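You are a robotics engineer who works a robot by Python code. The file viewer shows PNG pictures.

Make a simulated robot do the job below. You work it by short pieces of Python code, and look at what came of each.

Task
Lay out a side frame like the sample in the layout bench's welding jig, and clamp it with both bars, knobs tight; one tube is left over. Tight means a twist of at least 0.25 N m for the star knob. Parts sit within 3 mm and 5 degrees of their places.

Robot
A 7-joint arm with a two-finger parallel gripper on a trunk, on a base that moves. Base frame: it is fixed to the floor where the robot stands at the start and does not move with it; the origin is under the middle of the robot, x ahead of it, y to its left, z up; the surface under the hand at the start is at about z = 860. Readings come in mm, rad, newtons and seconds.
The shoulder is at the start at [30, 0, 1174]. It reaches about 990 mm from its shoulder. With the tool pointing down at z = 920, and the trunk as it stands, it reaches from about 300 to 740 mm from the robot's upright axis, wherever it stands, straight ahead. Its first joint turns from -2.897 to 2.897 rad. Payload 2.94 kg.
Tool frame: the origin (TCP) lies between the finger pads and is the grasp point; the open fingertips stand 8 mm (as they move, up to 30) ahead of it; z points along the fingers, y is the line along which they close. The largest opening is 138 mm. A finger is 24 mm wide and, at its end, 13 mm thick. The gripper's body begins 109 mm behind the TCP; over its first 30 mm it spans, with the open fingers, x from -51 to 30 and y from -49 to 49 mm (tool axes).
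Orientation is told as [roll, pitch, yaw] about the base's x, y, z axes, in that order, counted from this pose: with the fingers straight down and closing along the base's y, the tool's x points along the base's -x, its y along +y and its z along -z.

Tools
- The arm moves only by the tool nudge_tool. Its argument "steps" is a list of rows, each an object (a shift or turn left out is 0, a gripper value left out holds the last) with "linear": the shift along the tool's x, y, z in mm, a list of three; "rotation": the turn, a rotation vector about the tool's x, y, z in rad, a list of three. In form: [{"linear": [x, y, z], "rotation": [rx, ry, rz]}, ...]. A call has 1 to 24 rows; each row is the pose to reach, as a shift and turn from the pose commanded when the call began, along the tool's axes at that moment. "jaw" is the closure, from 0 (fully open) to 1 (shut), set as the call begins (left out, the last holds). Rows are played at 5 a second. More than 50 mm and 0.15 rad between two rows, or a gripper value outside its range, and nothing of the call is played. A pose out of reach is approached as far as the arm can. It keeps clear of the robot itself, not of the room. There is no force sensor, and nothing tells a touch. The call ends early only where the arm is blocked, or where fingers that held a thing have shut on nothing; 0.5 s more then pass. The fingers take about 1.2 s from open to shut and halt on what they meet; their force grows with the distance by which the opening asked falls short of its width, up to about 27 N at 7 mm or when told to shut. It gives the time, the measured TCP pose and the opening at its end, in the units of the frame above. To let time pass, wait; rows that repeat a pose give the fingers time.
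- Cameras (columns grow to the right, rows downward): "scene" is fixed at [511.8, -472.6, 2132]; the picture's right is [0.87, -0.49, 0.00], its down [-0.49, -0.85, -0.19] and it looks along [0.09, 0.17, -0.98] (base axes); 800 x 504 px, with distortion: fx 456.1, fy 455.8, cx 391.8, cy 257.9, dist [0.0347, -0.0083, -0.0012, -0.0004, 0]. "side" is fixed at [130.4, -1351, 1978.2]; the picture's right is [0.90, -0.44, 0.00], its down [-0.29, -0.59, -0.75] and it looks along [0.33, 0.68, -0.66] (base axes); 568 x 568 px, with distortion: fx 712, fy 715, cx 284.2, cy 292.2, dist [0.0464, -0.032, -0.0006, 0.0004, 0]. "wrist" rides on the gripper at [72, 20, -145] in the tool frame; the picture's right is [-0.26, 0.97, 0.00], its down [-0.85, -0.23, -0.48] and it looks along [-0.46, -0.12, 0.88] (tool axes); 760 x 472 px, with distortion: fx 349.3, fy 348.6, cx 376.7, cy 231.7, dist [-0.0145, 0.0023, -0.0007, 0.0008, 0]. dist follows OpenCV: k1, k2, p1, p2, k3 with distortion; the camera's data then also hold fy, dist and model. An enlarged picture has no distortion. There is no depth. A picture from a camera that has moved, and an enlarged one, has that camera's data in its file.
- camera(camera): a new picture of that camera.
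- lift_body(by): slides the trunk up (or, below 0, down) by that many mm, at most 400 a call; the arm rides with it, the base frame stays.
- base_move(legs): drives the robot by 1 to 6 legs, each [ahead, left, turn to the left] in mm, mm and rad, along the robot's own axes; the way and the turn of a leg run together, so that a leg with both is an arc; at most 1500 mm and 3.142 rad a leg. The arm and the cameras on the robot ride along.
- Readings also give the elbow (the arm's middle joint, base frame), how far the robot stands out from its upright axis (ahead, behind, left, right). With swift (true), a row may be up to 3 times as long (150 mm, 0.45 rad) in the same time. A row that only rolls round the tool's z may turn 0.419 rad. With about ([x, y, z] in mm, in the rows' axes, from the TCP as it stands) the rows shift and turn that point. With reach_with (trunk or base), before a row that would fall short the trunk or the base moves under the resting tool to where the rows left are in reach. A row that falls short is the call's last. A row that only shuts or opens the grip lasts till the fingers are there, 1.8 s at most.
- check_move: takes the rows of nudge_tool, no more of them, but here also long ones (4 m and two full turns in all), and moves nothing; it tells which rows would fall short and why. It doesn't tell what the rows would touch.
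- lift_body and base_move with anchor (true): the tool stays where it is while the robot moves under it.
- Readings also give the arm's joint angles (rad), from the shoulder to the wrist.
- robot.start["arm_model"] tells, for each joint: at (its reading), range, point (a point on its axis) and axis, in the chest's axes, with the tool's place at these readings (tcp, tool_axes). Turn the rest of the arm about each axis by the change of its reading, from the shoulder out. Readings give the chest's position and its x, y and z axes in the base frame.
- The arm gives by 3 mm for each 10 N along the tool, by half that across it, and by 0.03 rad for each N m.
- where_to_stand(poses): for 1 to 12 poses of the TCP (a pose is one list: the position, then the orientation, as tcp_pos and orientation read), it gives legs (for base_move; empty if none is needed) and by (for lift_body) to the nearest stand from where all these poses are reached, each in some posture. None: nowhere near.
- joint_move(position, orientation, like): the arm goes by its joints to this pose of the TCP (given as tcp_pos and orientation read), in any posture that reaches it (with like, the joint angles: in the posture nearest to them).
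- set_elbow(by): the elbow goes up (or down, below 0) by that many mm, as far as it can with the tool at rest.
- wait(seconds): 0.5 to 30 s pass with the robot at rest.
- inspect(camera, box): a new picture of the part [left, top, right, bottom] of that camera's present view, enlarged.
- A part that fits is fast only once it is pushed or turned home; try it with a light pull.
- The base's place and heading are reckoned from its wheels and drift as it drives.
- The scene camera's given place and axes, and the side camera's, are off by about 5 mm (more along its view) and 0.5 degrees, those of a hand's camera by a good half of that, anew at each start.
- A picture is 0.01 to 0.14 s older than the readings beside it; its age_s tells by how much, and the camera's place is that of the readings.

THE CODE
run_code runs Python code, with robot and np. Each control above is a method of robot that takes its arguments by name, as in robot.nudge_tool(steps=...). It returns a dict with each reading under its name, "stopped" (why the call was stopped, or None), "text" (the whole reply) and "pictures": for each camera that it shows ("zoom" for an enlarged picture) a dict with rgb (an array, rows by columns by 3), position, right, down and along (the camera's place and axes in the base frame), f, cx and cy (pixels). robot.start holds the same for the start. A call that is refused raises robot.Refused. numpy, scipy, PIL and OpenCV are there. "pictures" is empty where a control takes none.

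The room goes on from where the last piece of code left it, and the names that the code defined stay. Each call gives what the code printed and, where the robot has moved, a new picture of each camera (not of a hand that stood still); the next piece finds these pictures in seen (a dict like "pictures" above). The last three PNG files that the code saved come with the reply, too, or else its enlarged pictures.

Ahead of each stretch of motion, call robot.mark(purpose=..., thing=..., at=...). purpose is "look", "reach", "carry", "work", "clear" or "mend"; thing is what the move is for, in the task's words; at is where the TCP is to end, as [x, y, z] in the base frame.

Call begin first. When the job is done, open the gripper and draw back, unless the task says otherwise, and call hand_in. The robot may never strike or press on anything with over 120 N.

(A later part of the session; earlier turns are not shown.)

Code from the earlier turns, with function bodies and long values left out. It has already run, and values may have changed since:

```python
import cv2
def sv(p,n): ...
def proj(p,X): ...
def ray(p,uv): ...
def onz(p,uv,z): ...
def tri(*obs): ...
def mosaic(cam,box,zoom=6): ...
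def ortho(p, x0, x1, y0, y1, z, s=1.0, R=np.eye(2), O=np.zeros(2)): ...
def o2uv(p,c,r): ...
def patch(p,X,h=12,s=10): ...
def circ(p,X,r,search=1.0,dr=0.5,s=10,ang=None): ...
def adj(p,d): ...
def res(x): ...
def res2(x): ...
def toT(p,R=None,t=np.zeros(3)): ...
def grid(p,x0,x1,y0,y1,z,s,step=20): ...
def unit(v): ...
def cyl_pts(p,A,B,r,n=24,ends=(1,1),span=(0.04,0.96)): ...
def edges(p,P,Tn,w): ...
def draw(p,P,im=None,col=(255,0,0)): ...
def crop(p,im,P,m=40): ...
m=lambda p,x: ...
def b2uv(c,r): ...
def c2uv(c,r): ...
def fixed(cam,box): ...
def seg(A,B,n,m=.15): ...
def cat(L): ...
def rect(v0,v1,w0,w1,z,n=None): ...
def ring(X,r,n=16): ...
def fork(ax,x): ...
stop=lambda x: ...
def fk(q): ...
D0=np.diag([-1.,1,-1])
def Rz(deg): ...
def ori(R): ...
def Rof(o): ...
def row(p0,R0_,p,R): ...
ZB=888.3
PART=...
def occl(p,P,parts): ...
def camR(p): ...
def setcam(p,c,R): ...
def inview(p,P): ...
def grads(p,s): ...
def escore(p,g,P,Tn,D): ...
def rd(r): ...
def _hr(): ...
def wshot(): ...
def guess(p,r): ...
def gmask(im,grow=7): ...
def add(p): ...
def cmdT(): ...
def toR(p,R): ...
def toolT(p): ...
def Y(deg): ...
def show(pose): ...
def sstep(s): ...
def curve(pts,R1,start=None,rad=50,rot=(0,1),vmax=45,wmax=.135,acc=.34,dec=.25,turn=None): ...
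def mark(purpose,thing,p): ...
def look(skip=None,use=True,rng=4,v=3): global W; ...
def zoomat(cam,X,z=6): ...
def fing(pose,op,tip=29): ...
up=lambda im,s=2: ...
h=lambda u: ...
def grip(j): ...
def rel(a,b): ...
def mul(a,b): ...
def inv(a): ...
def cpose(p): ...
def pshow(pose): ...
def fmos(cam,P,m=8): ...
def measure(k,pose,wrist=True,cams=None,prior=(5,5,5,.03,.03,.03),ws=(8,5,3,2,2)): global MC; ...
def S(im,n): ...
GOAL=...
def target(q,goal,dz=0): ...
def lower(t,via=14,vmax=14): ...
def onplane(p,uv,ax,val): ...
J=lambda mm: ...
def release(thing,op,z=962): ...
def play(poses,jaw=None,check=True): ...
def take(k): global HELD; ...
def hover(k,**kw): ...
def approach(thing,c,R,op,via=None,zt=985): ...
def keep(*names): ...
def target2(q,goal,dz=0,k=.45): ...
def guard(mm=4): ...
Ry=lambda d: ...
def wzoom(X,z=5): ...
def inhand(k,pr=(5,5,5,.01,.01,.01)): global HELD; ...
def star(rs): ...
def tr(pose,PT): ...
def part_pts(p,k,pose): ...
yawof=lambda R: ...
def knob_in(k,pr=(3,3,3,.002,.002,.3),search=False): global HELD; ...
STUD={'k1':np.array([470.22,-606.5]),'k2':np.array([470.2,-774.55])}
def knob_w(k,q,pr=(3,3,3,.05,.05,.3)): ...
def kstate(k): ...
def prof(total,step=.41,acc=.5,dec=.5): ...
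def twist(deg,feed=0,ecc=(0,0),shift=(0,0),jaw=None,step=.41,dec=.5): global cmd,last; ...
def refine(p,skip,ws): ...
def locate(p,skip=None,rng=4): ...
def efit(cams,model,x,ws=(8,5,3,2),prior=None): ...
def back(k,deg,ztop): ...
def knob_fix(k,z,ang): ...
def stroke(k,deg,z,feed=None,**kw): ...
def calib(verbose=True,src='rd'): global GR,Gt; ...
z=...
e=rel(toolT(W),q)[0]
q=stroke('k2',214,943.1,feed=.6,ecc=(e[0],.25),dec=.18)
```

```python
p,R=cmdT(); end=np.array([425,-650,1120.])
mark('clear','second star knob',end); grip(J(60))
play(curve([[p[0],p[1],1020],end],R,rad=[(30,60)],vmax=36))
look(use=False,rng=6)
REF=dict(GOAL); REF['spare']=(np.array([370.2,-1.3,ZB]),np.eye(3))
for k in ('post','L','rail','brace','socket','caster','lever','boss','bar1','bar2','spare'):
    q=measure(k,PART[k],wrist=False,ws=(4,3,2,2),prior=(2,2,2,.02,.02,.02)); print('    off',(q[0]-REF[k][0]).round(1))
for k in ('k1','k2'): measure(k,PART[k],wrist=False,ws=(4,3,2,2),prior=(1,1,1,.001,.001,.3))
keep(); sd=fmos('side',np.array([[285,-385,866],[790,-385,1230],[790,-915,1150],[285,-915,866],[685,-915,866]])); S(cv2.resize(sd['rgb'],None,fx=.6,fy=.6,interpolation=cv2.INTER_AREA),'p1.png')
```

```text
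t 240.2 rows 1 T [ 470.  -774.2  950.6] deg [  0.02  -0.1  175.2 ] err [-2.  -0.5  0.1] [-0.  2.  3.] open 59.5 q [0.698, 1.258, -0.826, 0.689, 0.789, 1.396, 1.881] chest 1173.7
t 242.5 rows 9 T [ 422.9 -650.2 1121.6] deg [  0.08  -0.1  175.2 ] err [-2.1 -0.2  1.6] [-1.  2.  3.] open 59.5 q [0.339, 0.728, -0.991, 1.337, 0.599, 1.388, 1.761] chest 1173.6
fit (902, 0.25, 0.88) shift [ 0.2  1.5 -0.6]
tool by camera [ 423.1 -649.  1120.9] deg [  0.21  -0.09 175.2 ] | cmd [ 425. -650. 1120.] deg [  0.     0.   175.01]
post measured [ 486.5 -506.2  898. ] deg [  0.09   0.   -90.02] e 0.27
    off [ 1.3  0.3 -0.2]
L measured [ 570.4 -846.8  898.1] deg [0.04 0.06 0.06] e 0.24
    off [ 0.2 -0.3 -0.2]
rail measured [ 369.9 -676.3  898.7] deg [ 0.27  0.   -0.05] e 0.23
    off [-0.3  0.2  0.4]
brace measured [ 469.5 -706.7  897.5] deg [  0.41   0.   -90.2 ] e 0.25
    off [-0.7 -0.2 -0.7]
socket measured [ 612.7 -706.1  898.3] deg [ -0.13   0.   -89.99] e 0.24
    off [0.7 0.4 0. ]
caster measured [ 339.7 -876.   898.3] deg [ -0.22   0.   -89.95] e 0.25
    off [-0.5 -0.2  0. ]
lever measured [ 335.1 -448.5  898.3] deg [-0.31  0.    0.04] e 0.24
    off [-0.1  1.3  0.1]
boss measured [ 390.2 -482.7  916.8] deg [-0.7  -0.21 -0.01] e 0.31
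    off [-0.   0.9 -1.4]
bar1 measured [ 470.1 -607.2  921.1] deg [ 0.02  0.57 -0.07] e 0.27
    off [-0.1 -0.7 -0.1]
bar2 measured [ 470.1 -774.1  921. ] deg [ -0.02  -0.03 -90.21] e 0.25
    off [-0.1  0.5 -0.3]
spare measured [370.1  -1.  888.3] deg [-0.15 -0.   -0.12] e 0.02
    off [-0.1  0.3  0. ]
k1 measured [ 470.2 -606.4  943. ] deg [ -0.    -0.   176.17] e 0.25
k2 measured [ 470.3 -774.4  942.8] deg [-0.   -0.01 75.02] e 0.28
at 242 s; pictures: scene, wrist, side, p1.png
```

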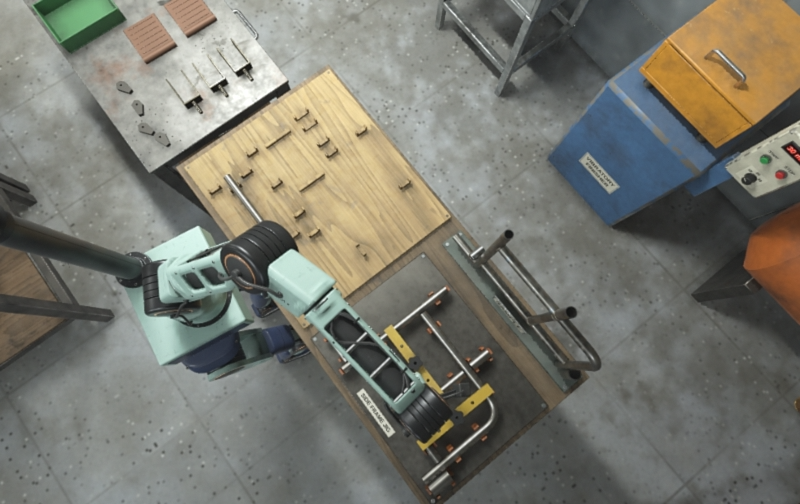

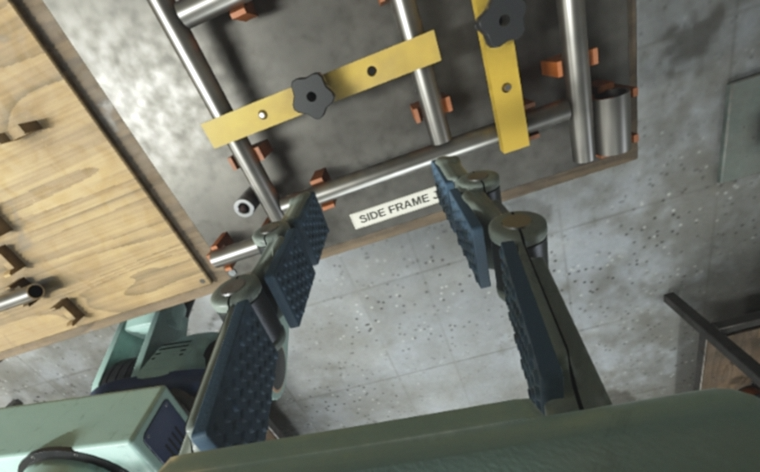

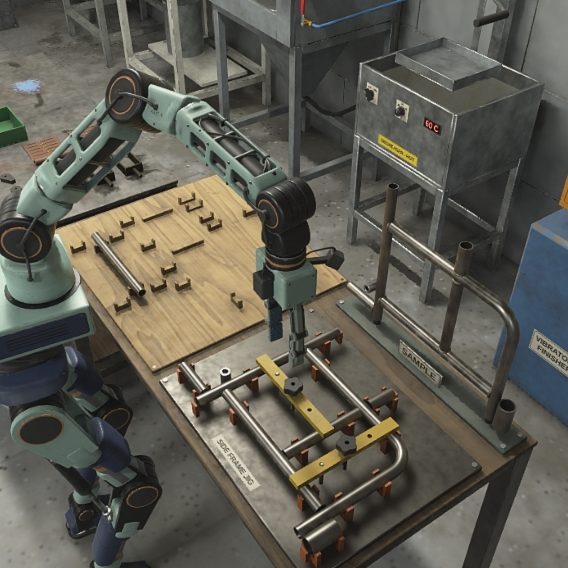

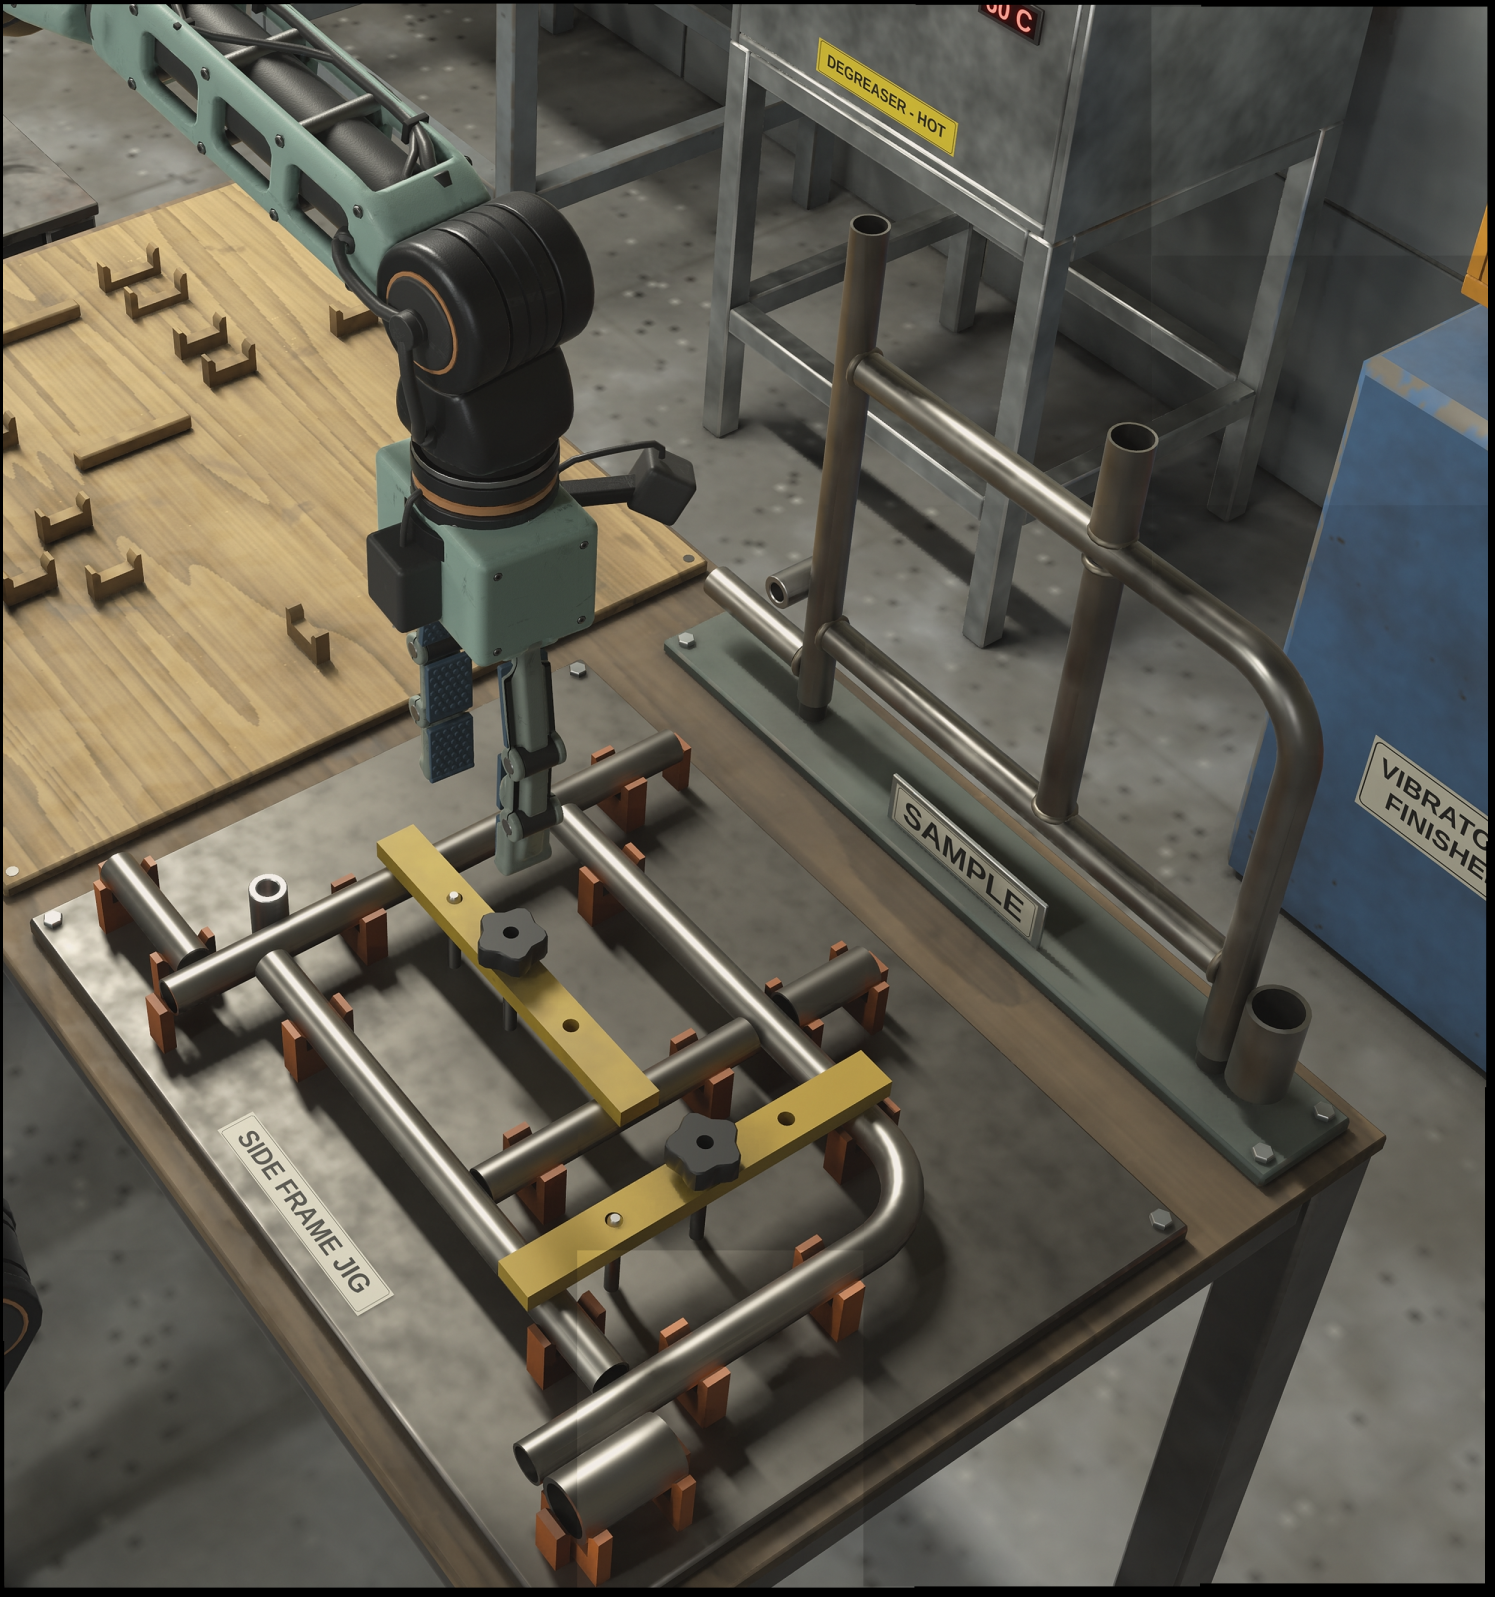

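Request:
hand_in()

```text
Handed in.
```

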